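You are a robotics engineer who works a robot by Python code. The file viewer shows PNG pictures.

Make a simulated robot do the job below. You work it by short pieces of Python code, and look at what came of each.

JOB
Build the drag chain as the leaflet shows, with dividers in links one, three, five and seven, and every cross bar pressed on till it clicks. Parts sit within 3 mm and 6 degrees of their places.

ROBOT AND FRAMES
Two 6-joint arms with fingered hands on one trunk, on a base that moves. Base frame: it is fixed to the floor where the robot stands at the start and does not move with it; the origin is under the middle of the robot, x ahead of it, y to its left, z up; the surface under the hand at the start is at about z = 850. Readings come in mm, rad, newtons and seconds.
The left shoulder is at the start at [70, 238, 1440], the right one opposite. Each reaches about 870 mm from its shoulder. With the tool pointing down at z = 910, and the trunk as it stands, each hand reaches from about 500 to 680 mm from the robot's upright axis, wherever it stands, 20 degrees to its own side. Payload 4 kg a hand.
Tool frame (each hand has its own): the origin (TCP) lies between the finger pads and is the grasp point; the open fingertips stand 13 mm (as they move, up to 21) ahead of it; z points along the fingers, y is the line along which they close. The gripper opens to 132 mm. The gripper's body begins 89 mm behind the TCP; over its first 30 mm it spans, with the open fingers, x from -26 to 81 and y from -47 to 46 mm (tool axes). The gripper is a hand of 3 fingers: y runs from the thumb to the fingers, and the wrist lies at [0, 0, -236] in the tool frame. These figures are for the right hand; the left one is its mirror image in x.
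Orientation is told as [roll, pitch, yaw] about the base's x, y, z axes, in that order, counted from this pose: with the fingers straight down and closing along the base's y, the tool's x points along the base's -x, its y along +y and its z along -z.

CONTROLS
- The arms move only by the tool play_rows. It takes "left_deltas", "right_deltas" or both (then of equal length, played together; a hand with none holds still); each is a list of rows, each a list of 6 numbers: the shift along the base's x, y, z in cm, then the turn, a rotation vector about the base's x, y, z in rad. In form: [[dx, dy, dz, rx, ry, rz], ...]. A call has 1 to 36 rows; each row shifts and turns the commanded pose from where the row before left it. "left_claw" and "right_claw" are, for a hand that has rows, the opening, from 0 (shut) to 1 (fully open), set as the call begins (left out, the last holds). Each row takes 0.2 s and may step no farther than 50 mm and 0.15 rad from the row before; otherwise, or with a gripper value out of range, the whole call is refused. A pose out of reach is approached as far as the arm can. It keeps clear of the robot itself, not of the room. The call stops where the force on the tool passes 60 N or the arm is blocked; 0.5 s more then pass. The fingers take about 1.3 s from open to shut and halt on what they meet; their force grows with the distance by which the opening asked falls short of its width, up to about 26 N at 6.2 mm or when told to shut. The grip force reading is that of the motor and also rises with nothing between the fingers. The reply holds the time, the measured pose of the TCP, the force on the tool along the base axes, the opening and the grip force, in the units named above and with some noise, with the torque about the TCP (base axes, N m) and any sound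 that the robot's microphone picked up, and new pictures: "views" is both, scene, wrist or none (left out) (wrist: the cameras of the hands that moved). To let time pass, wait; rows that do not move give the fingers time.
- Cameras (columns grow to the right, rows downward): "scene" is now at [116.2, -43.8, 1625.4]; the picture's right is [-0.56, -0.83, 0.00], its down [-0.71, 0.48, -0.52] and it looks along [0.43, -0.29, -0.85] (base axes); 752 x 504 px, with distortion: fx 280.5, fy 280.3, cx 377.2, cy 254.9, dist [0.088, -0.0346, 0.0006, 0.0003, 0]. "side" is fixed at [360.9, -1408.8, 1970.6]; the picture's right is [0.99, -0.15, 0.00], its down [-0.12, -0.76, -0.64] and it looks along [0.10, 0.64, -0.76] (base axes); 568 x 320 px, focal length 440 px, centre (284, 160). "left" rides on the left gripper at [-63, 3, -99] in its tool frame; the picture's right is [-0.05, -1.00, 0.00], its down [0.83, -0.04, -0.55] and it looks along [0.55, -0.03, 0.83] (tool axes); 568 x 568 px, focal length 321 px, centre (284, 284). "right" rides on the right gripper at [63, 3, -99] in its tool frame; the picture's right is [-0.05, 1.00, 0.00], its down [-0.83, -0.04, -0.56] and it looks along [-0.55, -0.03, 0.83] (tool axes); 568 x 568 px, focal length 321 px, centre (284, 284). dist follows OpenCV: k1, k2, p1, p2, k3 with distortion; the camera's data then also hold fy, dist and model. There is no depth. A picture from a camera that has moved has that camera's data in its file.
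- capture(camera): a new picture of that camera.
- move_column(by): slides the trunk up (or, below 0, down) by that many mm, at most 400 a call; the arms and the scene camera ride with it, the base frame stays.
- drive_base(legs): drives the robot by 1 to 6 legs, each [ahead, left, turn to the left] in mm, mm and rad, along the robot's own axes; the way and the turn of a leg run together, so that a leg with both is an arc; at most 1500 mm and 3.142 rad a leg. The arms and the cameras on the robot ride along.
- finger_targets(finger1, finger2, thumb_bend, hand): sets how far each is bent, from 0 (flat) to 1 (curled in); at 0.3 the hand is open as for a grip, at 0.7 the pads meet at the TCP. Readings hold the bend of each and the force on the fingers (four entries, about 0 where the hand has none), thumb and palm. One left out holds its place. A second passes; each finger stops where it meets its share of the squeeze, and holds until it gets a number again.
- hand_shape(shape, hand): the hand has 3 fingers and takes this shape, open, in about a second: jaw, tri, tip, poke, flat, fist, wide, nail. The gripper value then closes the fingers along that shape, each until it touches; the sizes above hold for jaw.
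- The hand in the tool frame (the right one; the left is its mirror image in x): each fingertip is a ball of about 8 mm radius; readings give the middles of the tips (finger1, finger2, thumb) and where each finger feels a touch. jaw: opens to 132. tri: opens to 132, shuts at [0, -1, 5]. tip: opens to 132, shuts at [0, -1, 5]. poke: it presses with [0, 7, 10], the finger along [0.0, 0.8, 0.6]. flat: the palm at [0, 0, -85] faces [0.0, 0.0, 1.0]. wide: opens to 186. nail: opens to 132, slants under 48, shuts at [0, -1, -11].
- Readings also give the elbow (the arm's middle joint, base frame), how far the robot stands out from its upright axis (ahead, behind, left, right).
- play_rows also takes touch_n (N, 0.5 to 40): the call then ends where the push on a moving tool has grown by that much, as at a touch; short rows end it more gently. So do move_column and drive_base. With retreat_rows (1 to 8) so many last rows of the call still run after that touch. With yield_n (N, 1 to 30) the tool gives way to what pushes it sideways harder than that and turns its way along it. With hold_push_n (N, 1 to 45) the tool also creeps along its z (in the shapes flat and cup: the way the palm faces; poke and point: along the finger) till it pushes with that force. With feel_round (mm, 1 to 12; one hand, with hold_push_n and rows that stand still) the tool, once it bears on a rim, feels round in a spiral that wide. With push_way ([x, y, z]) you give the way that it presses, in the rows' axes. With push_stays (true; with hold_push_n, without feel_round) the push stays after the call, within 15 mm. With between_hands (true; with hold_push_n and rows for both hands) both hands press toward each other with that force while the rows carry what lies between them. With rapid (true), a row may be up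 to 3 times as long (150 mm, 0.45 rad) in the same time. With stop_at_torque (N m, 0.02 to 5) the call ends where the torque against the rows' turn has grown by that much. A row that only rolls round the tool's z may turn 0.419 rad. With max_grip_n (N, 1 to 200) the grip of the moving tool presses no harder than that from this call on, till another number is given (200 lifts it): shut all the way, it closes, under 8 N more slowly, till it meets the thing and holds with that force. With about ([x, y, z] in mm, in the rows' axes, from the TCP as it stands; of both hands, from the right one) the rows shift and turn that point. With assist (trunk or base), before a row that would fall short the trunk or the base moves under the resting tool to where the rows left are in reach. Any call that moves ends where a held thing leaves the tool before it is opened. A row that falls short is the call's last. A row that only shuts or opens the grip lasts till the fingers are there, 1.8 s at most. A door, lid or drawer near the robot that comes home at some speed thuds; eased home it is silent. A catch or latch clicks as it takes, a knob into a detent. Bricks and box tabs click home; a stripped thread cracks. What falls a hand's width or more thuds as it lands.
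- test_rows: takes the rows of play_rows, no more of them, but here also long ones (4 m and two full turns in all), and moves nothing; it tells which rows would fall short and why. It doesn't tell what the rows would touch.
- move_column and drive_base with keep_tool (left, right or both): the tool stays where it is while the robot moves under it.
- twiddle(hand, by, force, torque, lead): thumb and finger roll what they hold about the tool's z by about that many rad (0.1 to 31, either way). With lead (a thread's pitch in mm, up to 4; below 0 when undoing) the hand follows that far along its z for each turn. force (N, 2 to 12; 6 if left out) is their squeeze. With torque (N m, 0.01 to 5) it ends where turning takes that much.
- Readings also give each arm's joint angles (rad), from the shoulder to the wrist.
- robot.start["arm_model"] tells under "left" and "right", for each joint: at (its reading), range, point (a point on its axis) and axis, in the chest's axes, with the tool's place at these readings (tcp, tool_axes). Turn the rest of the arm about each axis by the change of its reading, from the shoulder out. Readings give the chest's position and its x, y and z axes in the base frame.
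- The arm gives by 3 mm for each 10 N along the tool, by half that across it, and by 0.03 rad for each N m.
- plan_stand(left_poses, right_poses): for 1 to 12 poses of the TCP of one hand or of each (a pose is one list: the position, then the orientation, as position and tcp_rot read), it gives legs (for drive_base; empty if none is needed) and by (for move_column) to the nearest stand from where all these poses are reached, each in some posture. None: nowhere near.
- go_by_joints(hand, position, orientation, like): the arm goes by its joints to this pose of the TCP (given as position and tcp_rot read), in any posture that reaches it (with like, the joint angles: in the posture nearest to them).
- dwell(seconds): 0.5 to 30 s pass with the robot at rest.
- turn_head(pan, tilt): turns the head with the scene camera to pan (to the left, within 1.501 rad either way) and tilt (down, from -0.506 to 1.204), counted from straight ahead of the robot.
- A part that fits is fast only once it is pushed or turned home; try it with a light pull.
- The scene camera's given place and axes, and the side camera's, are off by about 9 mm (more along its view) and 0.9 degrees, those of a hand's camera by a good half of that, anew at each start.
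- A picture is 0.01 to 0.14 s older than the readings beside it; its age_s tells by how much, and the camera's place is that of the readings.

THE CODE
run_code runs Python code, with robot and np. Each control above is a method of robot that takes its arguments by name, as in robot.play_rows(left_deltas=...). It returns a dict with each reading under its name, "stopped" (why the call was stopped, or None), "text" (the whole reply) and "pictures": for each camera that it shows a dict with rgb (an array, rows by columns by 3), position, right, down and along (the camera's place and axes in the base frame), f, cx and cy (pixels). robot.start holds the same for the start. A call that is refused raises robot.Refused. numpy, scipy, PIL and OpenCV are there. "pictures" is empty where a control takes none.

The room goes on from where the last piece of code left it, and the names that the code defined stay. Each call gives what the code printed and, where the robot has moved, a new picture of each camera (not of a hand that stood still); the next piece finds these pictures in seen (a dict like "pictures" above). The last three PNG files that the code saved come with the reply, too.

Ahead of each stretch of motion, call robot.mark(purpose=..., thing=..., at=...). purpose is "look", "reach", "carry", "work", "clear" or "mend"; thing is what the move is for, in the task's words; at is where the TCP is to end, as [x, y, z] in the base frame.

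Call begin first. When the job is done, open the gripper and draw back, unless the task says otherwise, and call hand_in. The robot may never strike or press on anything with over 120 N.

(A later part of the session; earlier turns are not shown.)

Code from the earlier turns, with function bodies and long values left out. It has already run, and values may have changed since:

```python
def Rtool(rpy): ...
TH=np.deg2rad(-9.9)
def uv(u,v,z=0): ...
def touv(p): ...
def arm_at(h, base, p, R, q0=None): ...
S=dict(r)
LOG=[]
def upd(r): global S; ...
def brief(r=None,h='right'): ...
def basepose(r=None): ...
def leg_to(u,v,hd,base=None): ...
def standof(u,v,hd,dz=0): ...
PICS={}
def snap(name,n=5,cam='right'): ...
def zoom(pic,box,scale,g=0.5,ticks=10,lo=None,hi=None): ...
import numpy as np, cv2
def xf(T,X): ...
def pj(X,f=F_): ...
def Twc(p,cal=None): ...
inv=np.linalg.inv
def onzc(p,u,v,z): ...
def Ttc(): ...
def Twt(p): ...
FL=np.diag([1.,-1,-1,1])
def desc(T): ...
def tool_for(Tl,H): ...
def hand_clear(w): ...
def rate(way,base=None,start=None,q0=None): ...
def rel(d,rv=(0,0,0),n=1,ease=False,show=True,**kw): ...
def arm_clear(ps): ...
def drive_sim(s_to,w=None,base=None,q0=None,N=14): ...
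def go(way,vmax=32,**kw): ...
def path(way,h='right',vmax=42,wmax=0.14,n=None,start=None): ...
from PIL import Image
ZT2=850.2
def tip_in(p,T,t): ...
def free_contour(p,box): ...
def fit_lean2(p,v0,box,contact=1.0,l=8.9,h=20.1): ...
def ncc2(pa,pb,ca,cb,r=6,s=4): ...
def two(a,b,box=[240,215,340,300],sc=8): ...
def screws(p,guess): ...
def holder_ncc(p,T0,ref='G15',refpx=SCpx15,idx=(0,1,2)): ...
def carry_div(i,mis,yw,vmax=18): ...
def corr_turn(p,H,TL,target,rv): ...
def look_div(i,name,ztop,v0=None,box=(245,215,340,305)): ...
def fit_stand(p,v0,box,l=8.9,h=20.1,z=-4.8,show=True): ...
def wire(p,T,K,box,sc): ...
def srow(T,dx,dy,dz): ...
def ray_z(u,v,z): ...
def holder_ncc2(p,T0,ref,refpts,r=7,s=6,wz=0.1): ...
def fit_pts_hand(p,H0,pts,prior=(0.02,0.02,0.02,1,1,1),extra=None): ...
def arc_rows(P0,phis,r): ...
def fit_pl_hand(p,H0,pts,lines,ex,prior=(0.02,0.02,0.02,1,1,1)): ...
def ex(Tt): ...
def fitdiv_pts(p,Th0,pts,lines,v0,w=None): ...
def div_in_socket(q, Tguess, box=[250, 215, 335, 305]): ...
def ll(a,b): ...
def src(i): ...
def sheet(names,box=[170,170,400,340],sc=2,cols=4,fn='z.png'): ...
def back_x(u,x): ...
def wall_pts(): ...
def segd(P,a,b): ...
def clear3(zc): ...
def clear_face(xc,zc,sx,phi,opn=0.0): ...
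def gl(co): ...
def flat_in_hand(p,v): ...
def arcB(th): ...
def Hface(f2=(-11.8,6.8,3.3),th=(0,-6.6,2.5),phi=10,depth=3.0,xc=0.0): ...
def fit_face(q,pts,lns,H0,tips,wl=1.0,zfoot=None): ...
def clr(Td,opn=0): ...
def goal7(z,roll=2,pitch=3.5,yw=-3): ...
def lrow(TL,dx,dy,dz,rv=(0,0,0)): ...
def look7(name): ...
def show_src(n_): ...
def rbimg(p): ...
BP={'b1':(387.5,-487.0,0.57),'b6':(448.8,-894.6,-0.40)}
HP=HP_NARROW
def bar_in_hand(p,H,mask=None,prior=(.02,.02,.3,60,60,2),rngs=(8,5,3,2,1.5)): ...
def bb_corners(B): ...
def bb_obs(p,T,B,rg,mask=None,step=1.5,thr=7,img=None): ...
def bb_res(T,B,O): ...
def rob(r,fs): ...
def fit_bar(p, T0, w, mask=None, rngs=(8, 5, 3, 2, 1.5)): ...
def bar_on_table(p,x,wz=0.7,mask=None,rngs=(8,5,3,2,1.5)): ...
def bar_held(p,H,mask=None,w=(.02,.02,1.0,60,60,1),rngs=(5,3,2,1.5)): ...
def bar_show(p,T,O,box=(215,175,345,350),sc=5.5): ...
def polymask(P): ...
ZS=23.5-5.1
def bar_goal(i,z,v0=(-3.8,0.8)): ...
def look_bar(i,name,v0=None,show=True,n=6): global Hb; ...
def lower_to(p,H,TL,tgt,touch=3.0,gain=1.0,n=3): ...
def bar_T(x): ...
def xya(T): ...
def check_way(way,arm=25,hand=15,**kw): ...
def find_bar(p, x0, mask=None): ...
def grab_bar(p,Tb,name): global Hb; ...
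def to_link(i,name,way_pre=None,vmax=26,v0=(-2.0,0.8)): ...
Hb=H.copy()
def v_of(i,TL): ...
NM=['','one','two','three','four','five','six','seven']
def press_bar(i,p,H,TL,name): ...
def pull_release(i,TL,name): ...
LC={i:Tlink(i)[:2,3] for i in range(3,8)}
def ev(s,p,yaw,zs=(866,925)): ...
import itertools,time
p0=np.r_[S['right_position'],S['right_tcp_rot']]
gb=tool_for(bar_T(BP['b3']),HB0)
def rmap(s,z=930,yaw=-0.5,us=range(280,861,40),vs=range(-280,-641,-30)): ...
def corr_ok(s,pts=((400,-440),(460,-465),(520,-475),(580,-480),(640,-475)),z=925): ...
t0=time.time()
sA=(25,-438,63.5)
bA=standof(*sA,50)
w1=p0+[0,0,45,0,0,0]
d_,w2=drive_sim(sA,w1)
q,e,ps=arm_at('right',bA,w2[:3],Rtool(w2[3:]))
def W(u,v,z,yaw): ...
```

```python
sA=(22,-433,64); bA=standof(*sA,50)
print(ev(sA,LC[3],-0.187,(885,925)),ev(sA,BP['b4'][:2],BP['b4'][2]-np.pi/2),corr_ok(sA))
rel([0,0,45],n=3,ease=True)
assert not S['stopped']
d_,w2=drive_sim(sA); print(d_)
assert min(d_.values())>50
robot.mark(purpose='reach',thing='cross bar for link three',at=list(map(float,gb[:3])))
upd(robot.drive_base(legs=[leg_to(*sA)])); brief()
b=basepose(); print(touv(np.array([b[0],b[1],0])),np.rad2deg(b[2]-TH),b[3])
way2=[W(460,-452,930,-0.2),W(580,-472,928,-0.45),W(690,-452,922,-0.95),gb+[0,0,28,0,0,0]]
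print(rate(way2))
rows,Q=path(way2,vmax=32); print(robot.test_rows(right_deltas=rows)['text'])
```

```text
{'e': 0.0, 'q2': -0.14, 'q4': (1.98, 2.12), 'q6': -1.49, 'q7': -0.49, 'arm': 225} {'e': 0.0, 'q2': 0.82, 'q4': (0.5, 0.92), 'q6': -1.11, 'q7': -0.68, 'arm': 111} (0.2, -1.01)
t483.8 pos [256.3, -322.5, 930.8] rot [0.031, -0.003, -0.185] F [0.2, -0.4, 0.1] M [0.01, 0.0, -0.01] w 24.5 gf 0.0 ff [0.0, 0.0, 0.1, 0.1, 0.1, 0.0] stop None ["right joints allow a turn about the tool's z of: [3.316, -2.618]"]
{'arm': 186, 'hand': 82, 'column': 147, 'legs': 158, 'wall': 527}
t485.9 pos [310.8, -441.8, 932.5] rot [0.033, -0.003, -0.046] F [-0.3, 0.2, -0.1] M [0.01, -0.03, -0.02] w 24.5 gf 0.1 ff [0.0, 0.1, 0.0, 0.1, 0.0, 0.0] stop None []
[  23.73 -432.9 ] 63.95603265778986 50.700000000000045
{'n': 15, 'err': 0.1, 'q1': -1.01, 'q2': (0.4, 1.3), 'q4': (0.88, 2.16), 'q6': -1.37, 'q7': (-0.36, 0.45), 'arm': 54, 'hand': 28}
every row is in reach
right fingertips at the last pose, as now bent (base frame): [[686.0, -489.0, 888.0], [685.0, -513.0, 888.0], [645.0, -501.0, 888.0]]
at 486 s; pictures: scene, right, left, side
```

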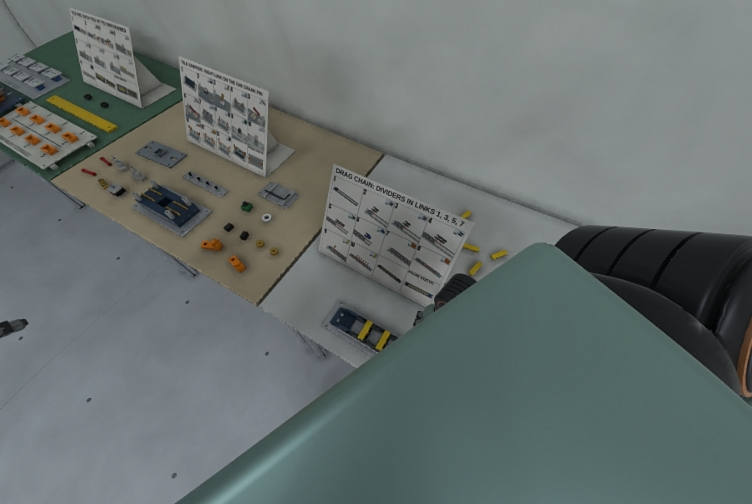

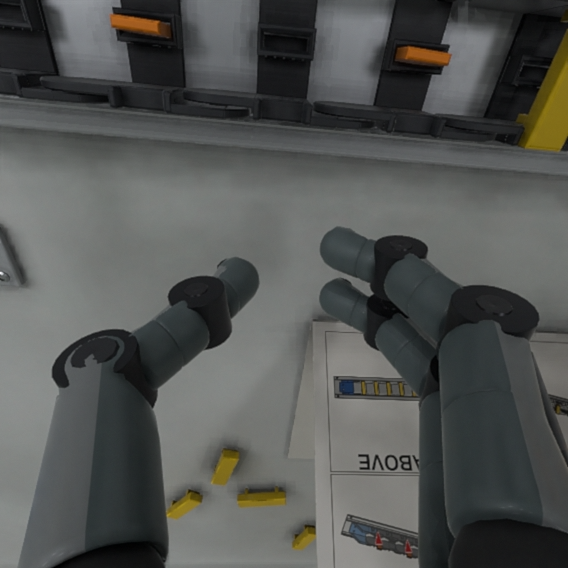

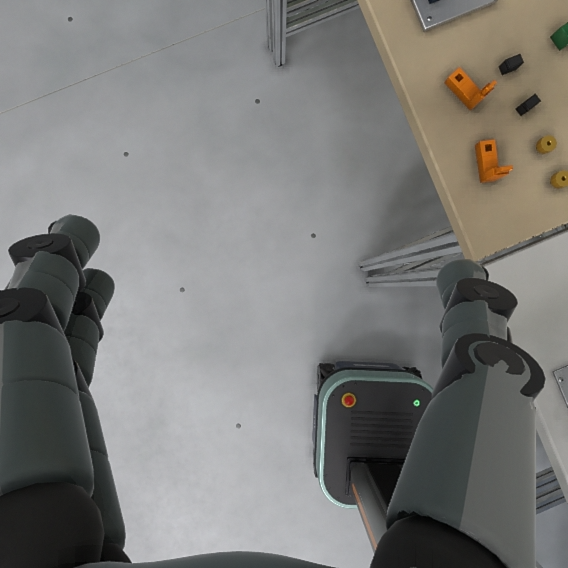

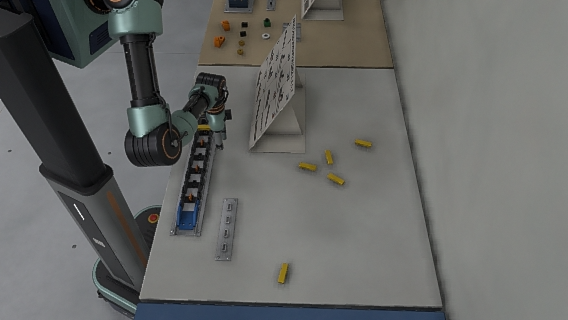

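```python
check_way(way2)
go(way2,claw=0.26,vmax=32,check=True)
p=snap('Y17',6); Tb=find_bar(p,BP['b3'])
```

```text
{'n': 15, 'err': 0.1, 'q1': -1.01, 'q2': (0.4, 1.3), 'q4': (0.88, 2.16), 'q6': -1.37, 'q7': (-0.36, 0.45), 'arm': 54, 'hand': 28}
t490.3 pos [664.6, -501.6, 893.3] rot [0.016, -0.003, -1.581] F [0.3, 0.2, 0.1] M [-0.01, 0.01, -0.02] w 36.0 gf 0.0 ff [0.1, 0.0, 0.1, 0.0, 0.1, 0.1] stop None ["right joints allow a turn about the tool's z of: [2.443, -3.491]"]
patch [ 656.5 -500.6] -0.03 4201
Traceback (most recent call last):
  File "code324", line 9, in bar_on_table
    T,q,O=fit_bar(p,inv(Twc(p))@planar(x[0],x[1],ZT2,x[2]),[.01,.01,wz,3000,3000,.5],mask,rngs); T=Twc(p)@T
          ~~~~~~~^^^^^^^^^^^^^^^^^^^^^^^^^^^^^^^^^^^^^^^^^^^^^^^^^^^^^^^^^^^^^^^^^^^^^^^^^^^^^^
  File "code324", line 5, in fit_bar
    O=bb_obs(p,T0@dT(v),BB,rg,mask); fs=max(0.3,rg/4)
  File "code323", line 5, in bb_obs
    img=rbimg(p) if img is None else img
        ~~~~~^^^
  File "code318", line 2, in rbimg
    if 'rbs' not in p: p['rbs']=spline_filter(gaussian_filter(-rb(p).astype(float),0.5),3)
                                                               ~~^^^
TypeError: 'numpy.ndarray' object is not callable
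at 490 s; pictures: scene, right, side
```

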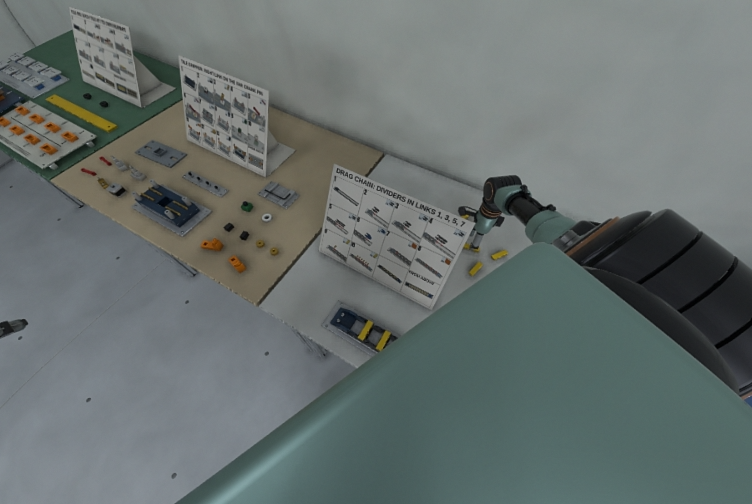

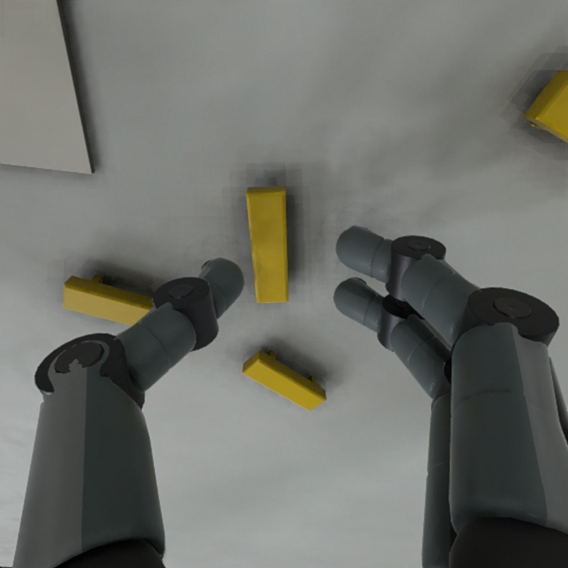

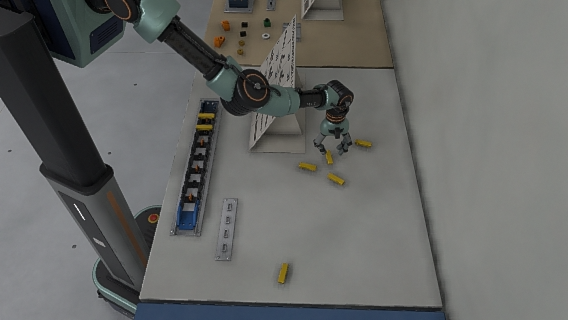

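```python
import types,dis,linecache
for n in ['rb','ra','W','ev']:
    try: print('##',n); show_src(n)
    except Exception as e: print('none',e)
def gl(f):
    out=set()
    def rec(c):
        for ins in dis.get_instructions(c):
            if ins.opname=='LOAD_GLOBAL': out.add(ins.argval)
        for k in c.co_consts:
            if isinstance(k,types.CodeType): rec(k)
    rec(f.__code__); return out
mine={'ra','rb','a','b','W','ev','LC','rmap','s','k','x','i','n','res','r_','ok','t0','sA','bA','p0','w1','w2','way','way2','d_','gb','q','e','ps','mid','pts','rows','Q','o','c','vv','corr_ok'}
for nm,f in list(globals().items()):
    if isinstance(f,types.FunctionType) and f.__globals__ is globals():
        u_=gl(f)&mine
        if u_: print(nm,u_)
```

```text
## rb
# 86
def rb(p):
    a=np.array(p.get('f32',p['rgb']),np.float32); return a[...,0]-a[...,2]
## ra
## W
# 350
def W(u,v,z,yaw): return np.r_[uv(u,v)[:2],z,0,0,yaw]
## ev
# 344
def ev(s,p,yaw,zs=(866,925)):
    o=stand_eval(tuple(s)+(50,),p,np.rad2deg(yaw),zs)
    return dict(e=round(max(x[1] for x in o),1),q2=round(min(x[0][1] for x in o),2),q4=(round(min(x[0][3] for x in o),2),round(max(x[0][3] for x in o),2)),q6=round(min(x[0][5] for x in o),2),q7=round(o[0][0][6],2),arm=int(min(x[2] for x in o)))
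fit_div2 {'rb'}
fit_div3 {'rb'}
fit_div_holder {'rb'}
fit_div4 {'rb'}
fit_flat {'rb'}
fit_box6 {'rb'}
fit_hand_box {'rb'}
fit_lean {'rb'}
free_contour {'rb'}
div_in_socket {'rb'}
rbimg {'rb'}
at 490 s; pictures: none, as the robot has not moved
```

```python
def rb(p):
    a=np.array(p.get('f32',p['rgb']),np.float32); return a[...,0]-a[...,2]
p=PICS['Y17']; Tb=find_bar(p,BP['b3'])
show_src('bar_show')
# other bars as seen from here
for k in ['b4','b2','b5']:
    c=pj(xf(inv(Twc(p)),np.array([[BP[k][0],BP[k][1],ZT2+11]])))[0]; print(k,c.round())
print(onzc(p,284,380,ZT2+11.5))
```

```text
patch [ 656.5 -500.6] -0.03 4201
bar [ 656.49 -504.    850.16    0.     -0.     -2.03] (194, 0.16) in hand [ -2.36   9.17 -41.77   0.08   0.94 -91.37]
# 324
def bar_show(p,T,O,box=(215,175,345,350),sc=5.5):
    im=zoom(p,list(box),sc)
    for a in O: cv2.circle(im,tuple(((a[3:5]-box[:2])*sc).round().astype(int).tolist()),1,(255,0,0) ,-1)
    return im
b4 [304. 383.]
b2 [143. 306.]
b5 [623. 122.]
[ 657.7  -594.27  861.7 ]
at 490 s; pictures: none, as the robot has not moved
```

```python
p=grab_bar(p,Tb,'Y18')
print(desc(Hb))
```

```text
t491.4 pos [657.7, -502.9, 865.9] rot [0.016, -0.002, -1.604] F [0.2, -0.7, -0.2] M [-0.02, -0.01, 0.01] w 36.0 gf 0.1 ff [0.0, 0.0, 0.0, 0.0, 0.0, 0.1] stop None ["right joints allow a turn about the tool's z of: [2.443, -3.316]"]
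bar [ 658.16 -503.58  850.29   -0.      0.     -1.98] (219, 0.11) in hand [ -0.99   0.6  -15.93   0.14   0.83 -90.1 ]
t492.1 pos [658.3, -503.7, 865.0] rot [0.016, -0.002, -1.604] F [0.3, 0.3, -0.3] M [0.03, 0.0, 0.0] w 25.4 gf 0.0 ff [0.1, 0.0, 0.1, 0.0, 0.1, 0.1] stop None ["right joints allow a turn about the tool's z of: [2.443, -3.316]"]
t493.0 pos [657.9, -504.1, 865.1] rot [0.016, -0.002, -1.604] F [0.2, 0.2, 1.2] M [0.03, 0.01, -0.01] w 11.5 gf 25.8 ff [7.9, 8.5, 0.0, 0.0, 16.5, 0.0] stop None ["right joints allow a turn about the tool's z of: [2.443, -3.316]"]
held [ -0.45   1.2  -14.76   0.05   1.57 -91.91] (126, 0.14)
tips [[13.4, 12.8, 9.7], [13.3, -11.3, 10.7], [-14.2, 0.3, 10.8]]
[ -0.45   1.2  -14.76   0.05   1.57 -91.91]
at 493 s; pictures: scene, right, side
```

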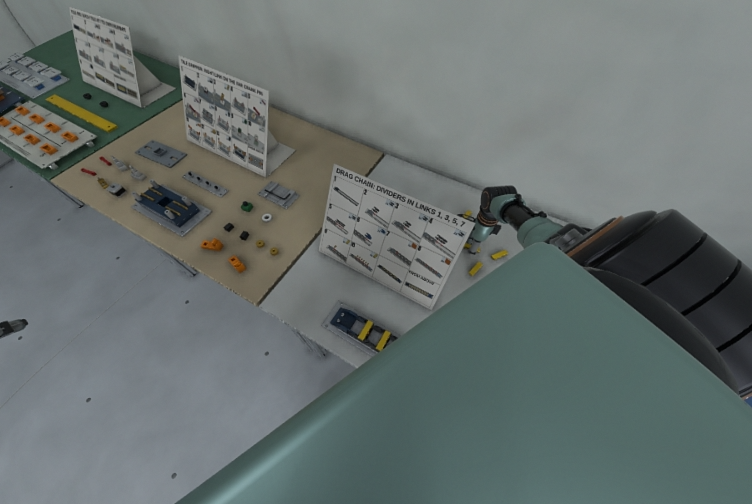

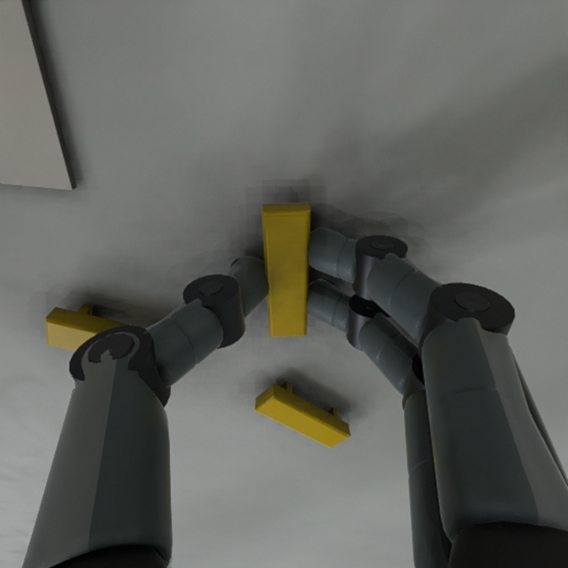

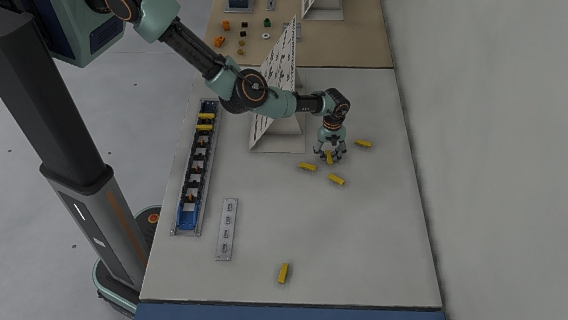

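```python
T4=find_bar(PICS['Y18a'],(657,-596,BP['b4'][2])); BP['b4']=tuple(xya(T4))
g=tool_for(bar_goal(3,ZS,(-2,0.8)),Hb); print(g.round(2),touv(g[:3]))
p0=np.r_[S['right_position'],S['right_tcp_rot']]
pre=[p0+[0,-5,26,0,0,0],W(690,-452,922,-0.95),W(580,-472,926,-0.45),W(460,-450,926,-0.2)]
gh=g+[0,0,13.5,0,0,0]; dv=gh[:2]-p0[:2]; dv/=np.linalg.norm(dv)
wy=pre+[np.r_[gh[:2]-dv*25,921,g[3:]],gh]
print(rate(wy)); rows,Q=path(wy,vmax=28); print(len(rows),robot.test_rows(right_deltas=rows)['text'])
print(robot.test_rows(right_deltas=rows+[[0,0,-2.5,0,0,0]])['text'])
```

```text
patch [ 659.1 -595.1] 0.72 2854
bar [ 660.19 -599.01  850.09    0.      0.     44.48] (142, 0.07) in hand [-96.3   -4.57 -16.45   0.7    0.47 -43.63]
[ 245.45 -376.85  888.89    0.03   -0.     -0.15] [ 306.59 -329.03]
{'n': 19, 'err': 0.1, 'q1': -0.99, 'q2': (-0.12, 1.27), 'q4': (0.76, 2.12), 'q6': -1.46, 'q7': (-0.53, 0.48), 'arm': 38, 'hand': 23}
24 every row is in reach
right fingertips at the last pose, as now bent (base frame): [[235.0, -362.0, 898.0], [259.0, -367.0, 898.0], [243.0, -392.0, 898.0]]
every row is in reach
right fingertips at the last pose, as now bent (base frame): [[235.0, -362.0, 873.0], [259.0, -367.0, 873.0], [243.0, -392.0, 873.0]]
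at 493 s; pictures: scene, side
```

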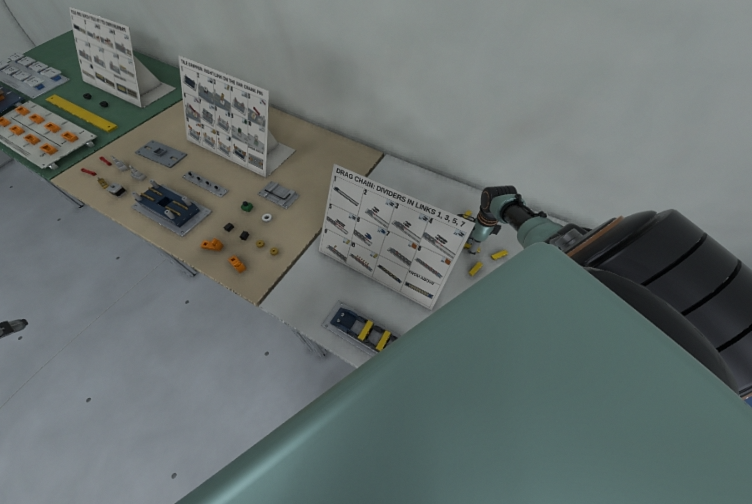

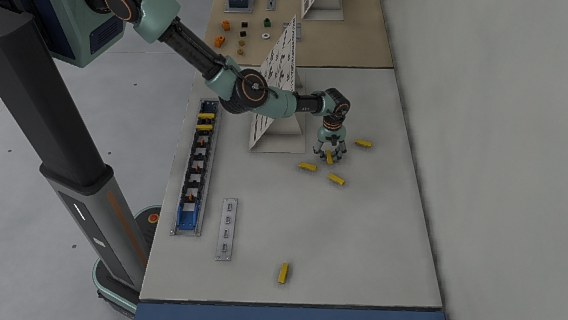

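```python
p,H,TL=to_link(3,'Y19',way_pre=pre,vmax=28,v0=(-2.5,0.8)); Hb=H.copy()
```

```text
{'n': 19, 'err': 0.1, 'q1': -0.99, 'q2': (-0.12, 1.27), 'q4': (0.76, 2.12), 'q6': -1.46, 'q7': (-0.53, 0.48), 'arm': 38, 'hand': 23}
t499.0 pos [246.2, -378.6, 903.1] rot [0.032, 0.002, -0.154] F [0.0, -0.2, -0.3] M [0.0, 0.0, -0.01] w 11.6 gf 26.0 ff [11.6, 12.6, 0.0, 0.0, 24.3, 0.1] stop None ["right joints allow a turn about the tool's z of: [3.491, -2.443]"]
held [ -0.75   0.71 -14.74   0.02   1.73 -91.28] (122, 0.15)
link 3 [-2.96 -0.01  0.74 -0.01  0.    0.2 ] 124 124 0.11
bar in link [-0.1  -1.25 32.32  0.1  -0.13  0.38]
at 499 s; pictures: scene, right, side, z.png
```

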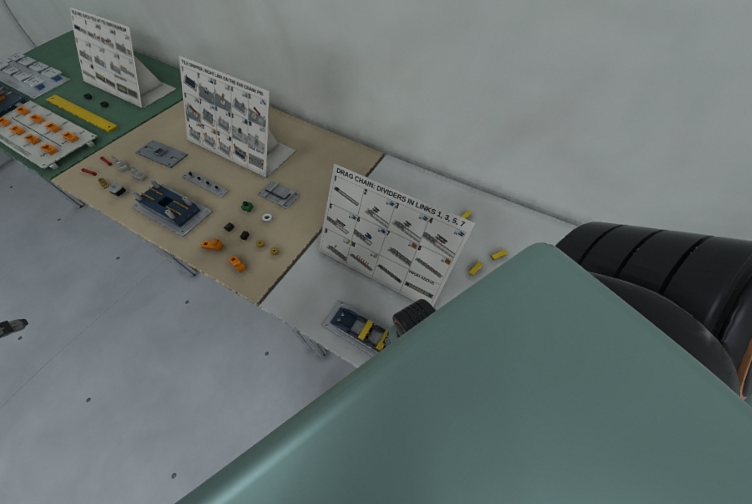

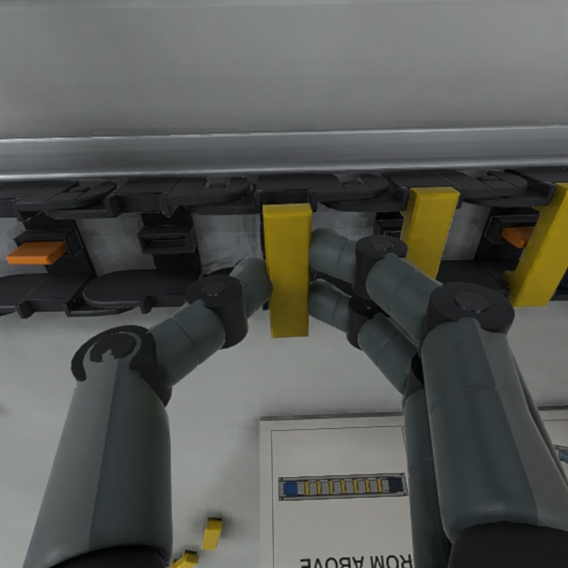

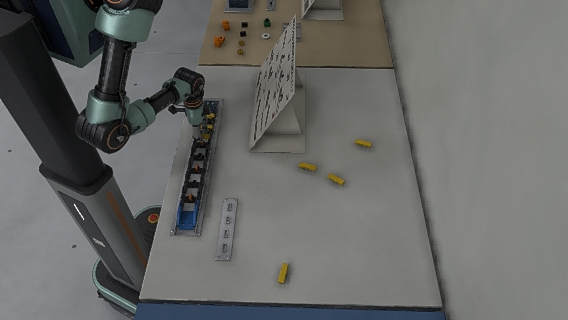

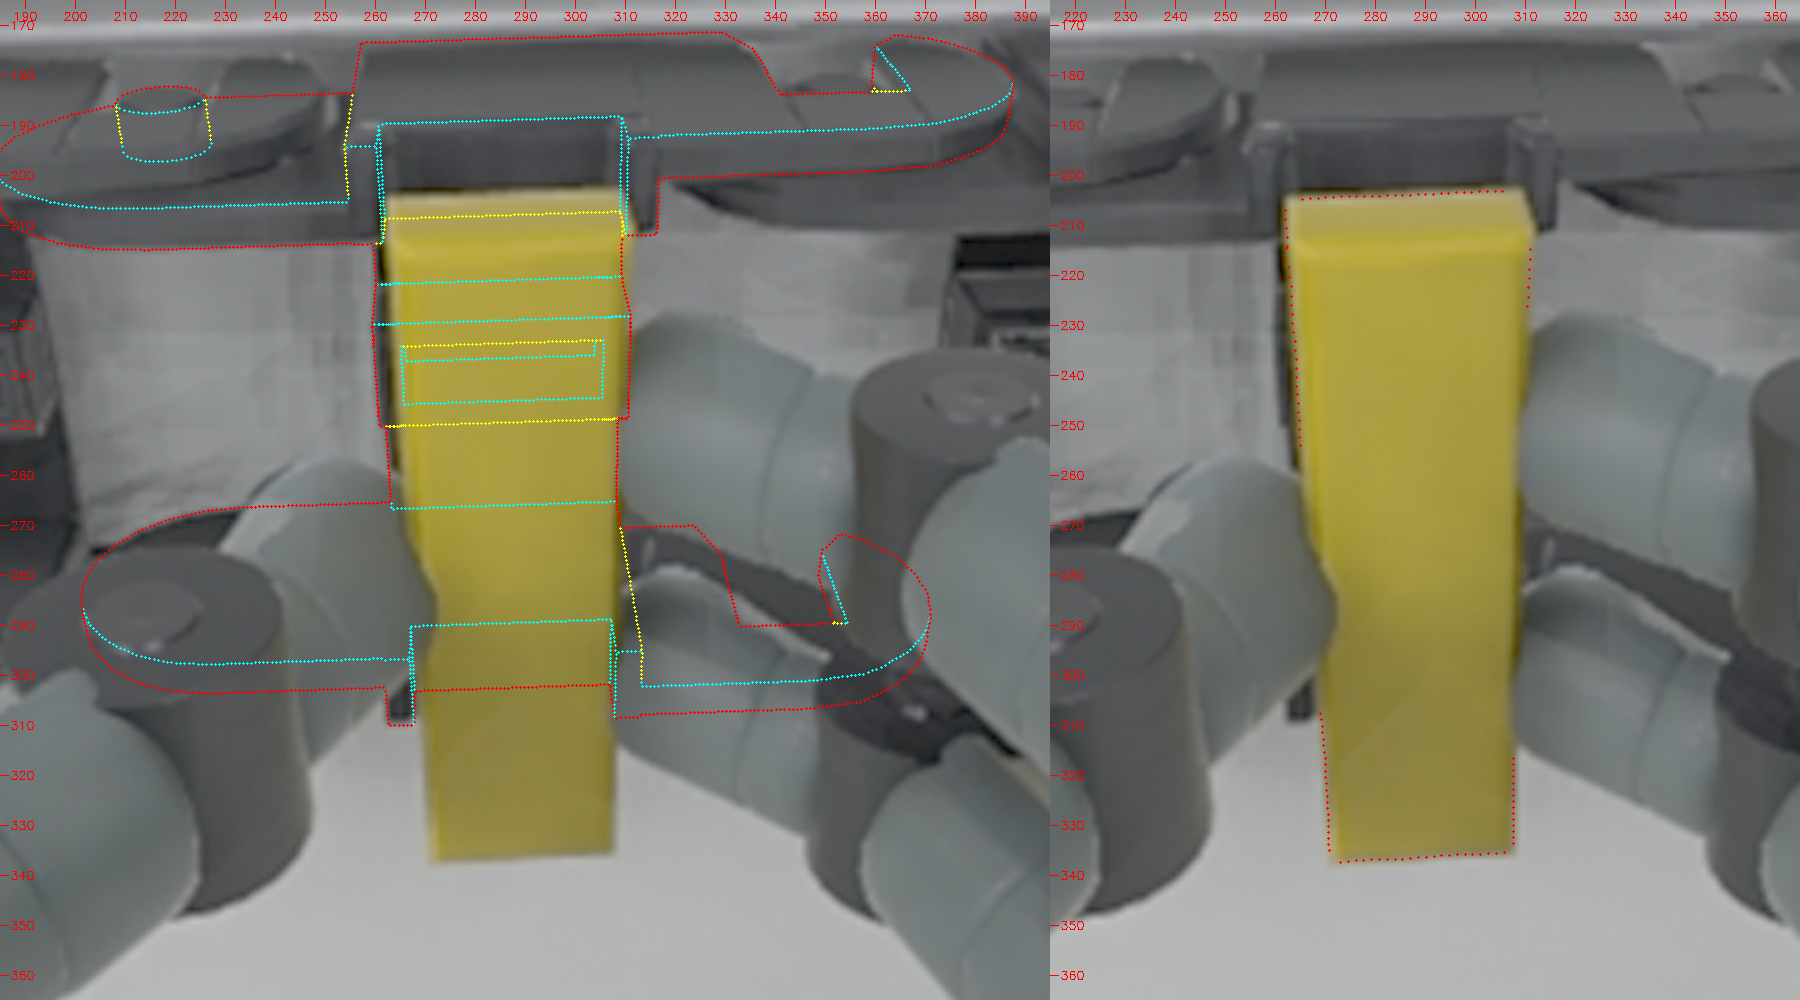

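```python
lower_to(p,H,TL,[-0.15,-0.5,24.8])
p,H,TL=look_bar(3,'Y20',v0=v_of(3,TL))
```

```text
move [-0.74  0.09 -7.52] [ 0.    0.   -0.01]
t500.0 pos [245.3, -377.3, 895.6] rot [0.03, 0.004, -0.162] F [-0.2, 0.4, -1.3] M [-0.01, 0.02, 0.01] w 11.8 gf 26.0 ff [11.5, 13.3, 0.0, 0.0, 24.7, 0.0] stop None ["right joints allow a turn about the tool's z of: [3.491, -2.443]"]
held [ -0.73   0.73 -14.65   0.01   1.87 -91.24] (119, 0.11)
link 3 [-3.3   0.71  0.05  0.    0.01 -0.08] 139 141 0.09
bar in link [ 0.38 -0.58 25.05  0.13  0.15  0.22]
at 500 s; pictures: scene, right, side, z.png
```

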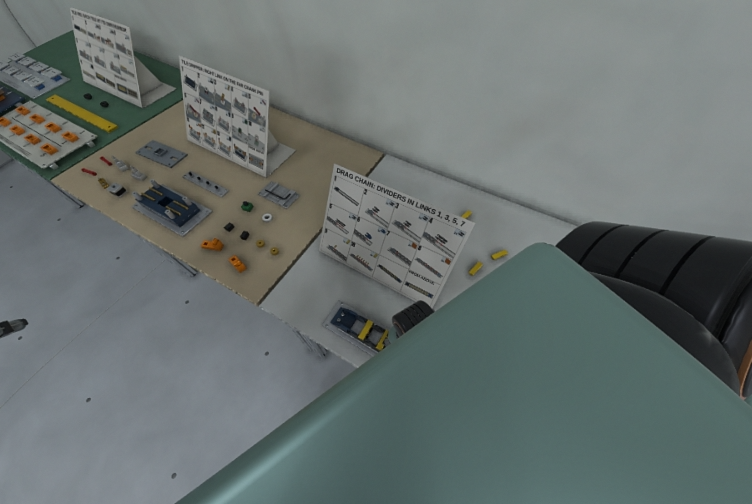

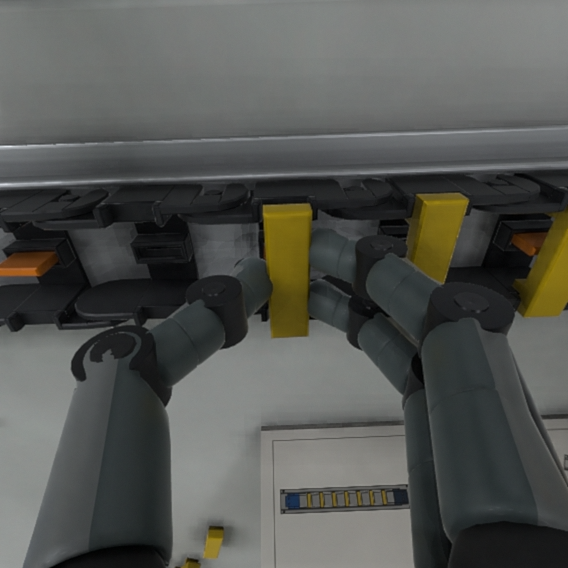

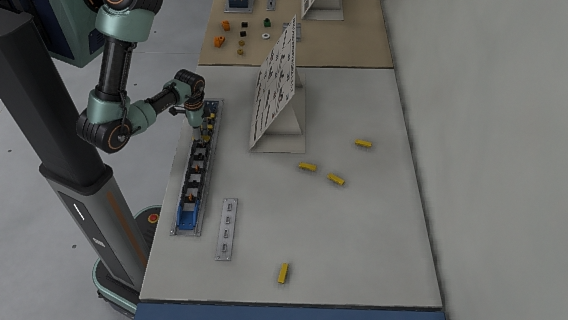

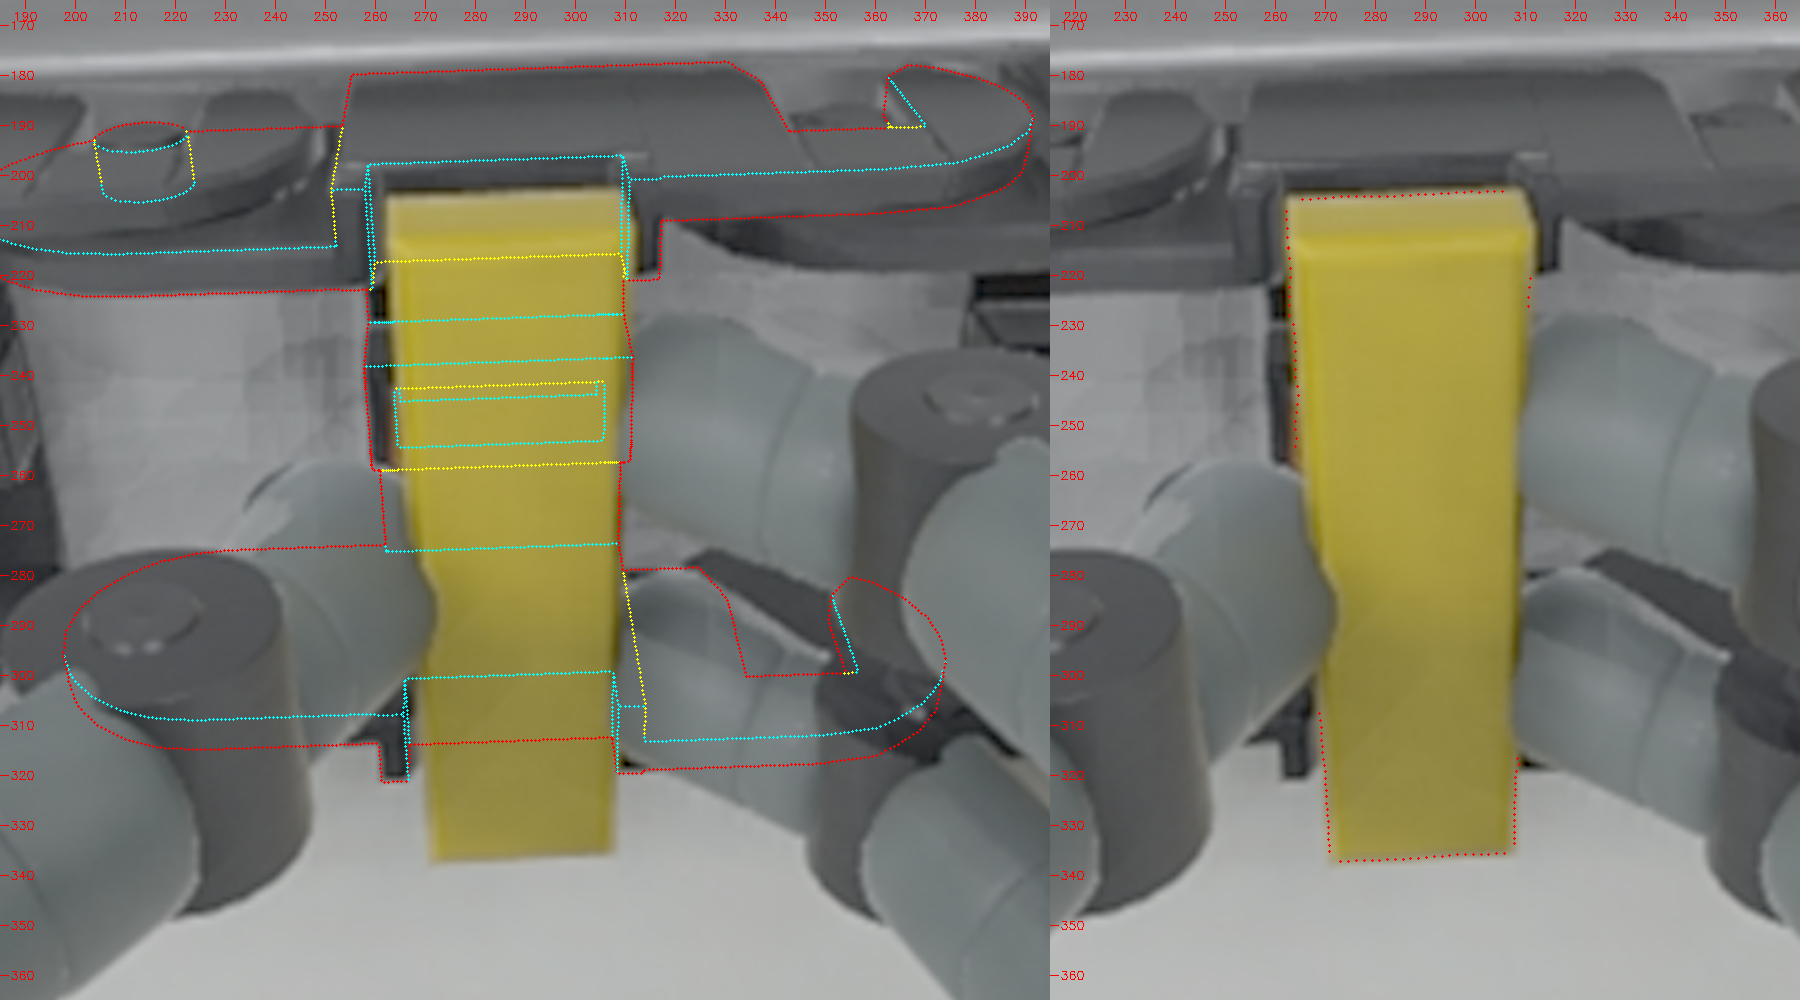

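```python
p,H,TL=press_bar(3,p,H,TL,'Y21')
```

```text
t502.0 pos [245.2, -378.0, 888.1] rot [0.033, -0.001, -0.162] F [-0.2, -0.9, 7.7] M [-0.01, 0.0, 0.02] w 12.0 gf 25.6 ff [12.9, 14.9, 0.1, 0.0, 27.9, 0.1] stop None ["right joints allow a turn about the tool's z of: [3.491, -2.443]", 'heard: snap']
HEARD snap [[12.2, 7.6, 3.9], [-11.2, 6.8, 3.9], [0.0, -9.1, 3.8]]
held [ -0.93   1.32 -13.96  -0.6    1.79 -91.47] (124, 0.11)
link 3 [-2.25  1.09  0.9  -0.   -0.   -0.25] 151 156 0.09
bar in link [-0.16 -1.55 16.61 -0.59 -0.14  0.12]
at 502 s; pictures: scene, right, side, z.png
```

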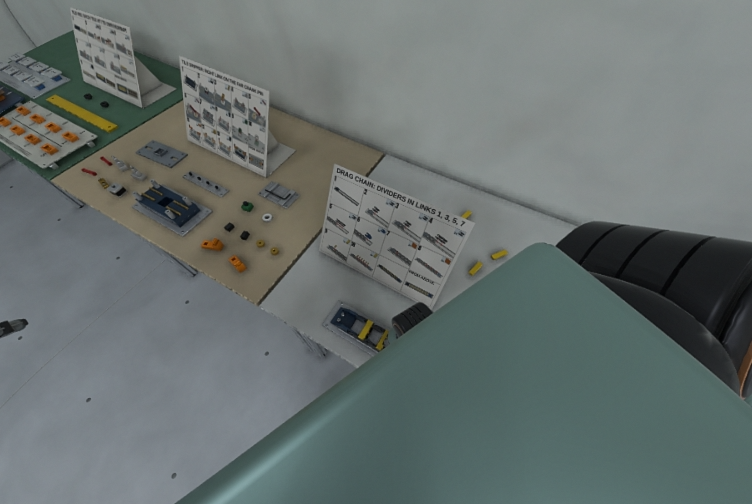

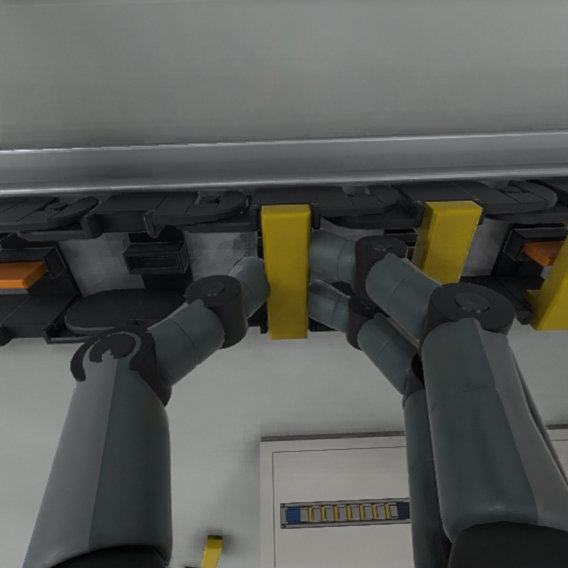

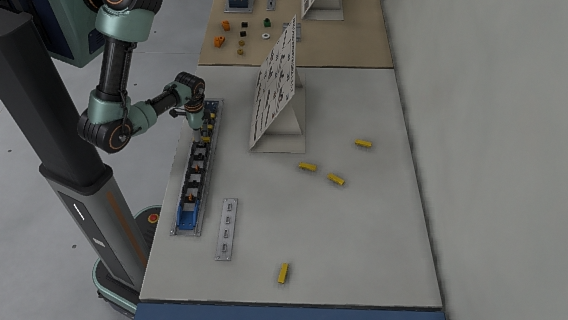

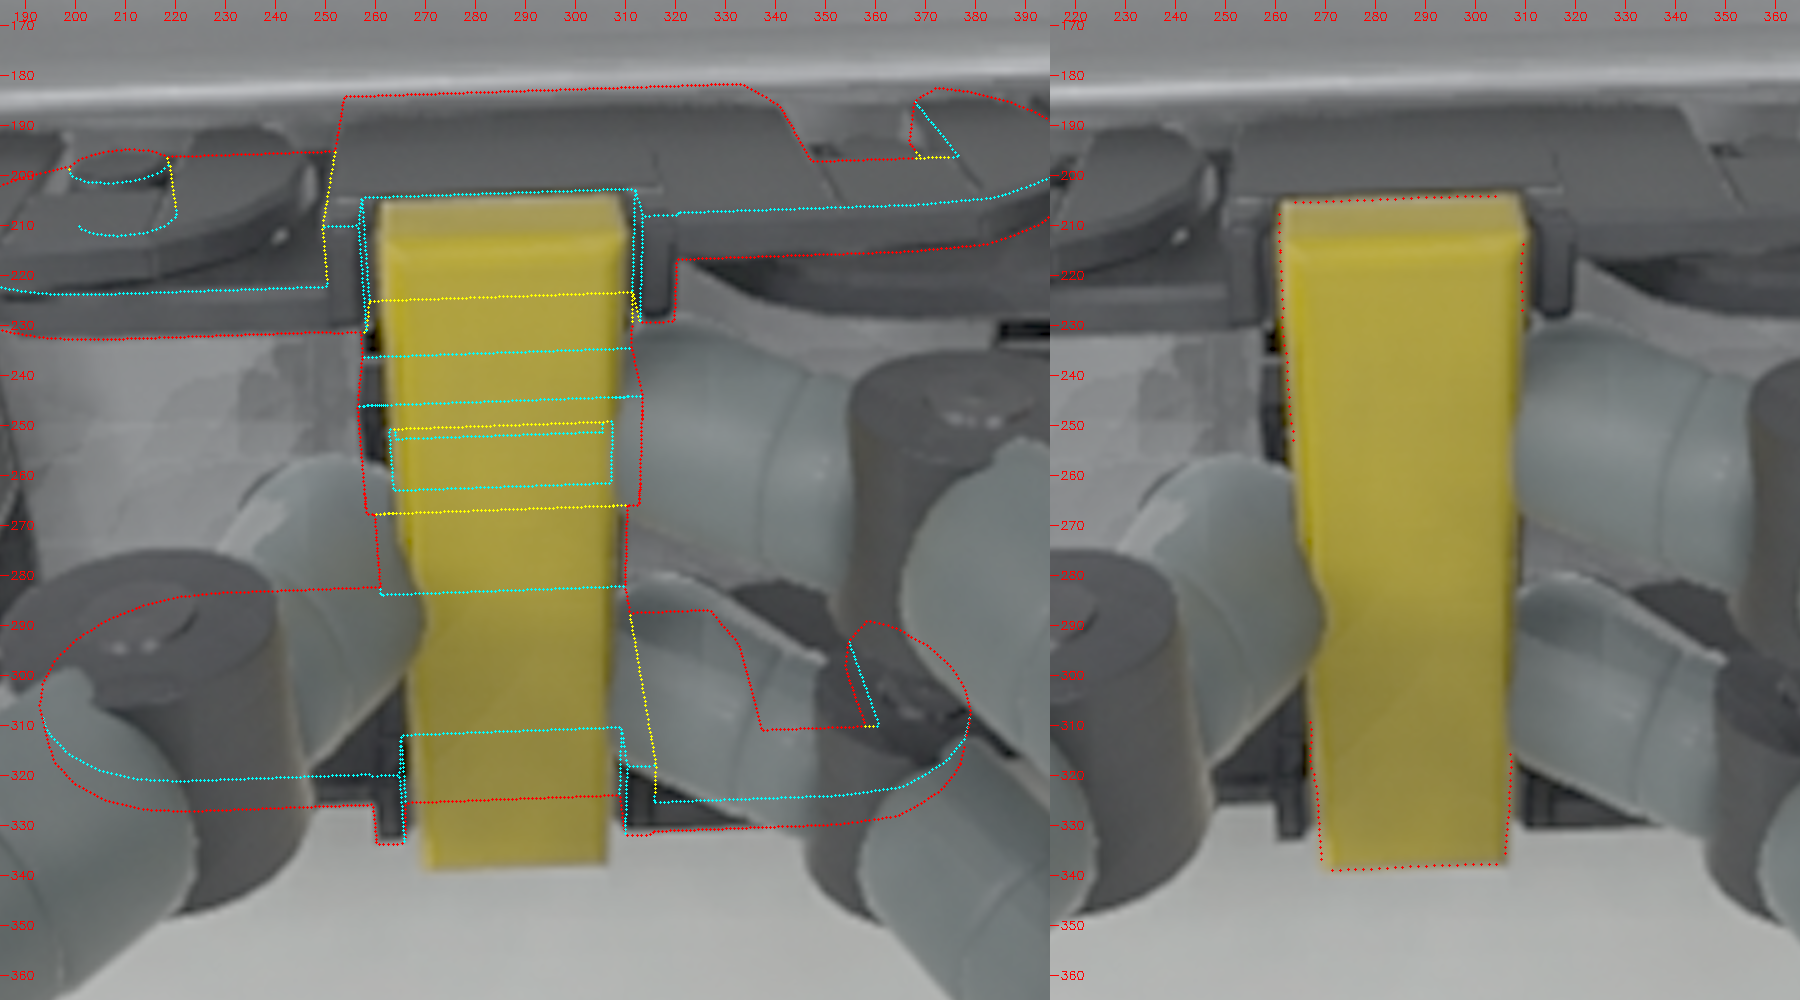

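```python
def pull_release(i,TL,name,claw=0.18):
    z0=S['right_position'][2]; up=max(0,S['right_force'][2])*0.3+2.0
    upd(robot.play_rows(right_deltas=[lrow(TL,0,0,up/2)]*2)); brief()
    p,H,TL2=look_bar(i,name[1],v0=v_of(i,TL),show=False,n=4); zz=(inv(TL2)@Twt(p)@FL@H)[2,3]
    print('hand rose',round(S['right_position'][2]-z0,1),'bar in link z',zz.round(2),'link rose',round(TL2[2,3]-TL[2,3],2))
    Image.fromarray(np.vstack([zoom(PICS[k],[170,150,470,250],6) for k in name]).astype(np.uint8)).save('y.png')
    assert zz<18.5
    upd(robot.play_rows(right_deltas=[lrow(TL,0,0,-1.9)],touch_n=4)); brief()
    robot.mark(purpose='clear',thing='cross bar on link '+NM[i],at=list(map(float,np.array(S['right_position'])+[0,0,45])))
    upd(robot.play_rows(right_deltas=[[0]*6],right_claw=claw)); brief(); print(S['right_fingertips'],S.get('right_touch'))
pull_release(3,TL,('Y21','Y22'))
```

```text
t502.7 pos [246.1, -377.0, 887.2] rot [0.029, -0.001, -0.162] F [-0.2, -0.3, 0.4] M [-0.01, 0.0, -0.03] w 12.3 gf 26.0 ff [12.0, 13.8, 0.0, 0.0, 26.1, 0.1] stop None ["right joints allow a turn about the tool's z of: [3.491, -2.443]"]
held [ -0.78   1.45 -14.47  -0.2    1.76 -91.68] (123, 0.08)
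link 3 [-2.68  0.73 -1.07  0.   -0.   -0.28] 149 155 0.11
bar in link [-0.21 -1.07 17.3  -0.13  0.02  0.  ]
hand rose -0.9 bar in link z 17.3 link rose -1.96
t503.5 pos [245.0, -378.1, 886.5] rot [0.031, 0.004, -0.162] F [-0.3, -0.5, 1.0] M [0.04, -0.01, 0.02] w 12.3 gf 26.3 ff [12.1, 14.2, 0.1, 0.0, 26.0, 0.0] stop None ["right joints allow a turn about the tool's z of: [3.491, -2.443]"]
t504.9 pos [244.6, -376.9, 884.8] rot [0.031, 0.004, -0.162] F [0.5, 0.0, 0.5] M [-0.01, 0.05, 0.01] w 22.5 gf 0.1 ff [0.2, 0.0, 0.0, 0.1, 0.0, 0.0] stop None ["right joints allow a turn about the tool's z of: [3.491, -2.443]"]
[[11.9, 18.9, 4.9], [-12.0, 19.4, 5.6], [0.3, -20.7, 4.2]] None
at 505 s; pictures: scene, right, side, y.png
```

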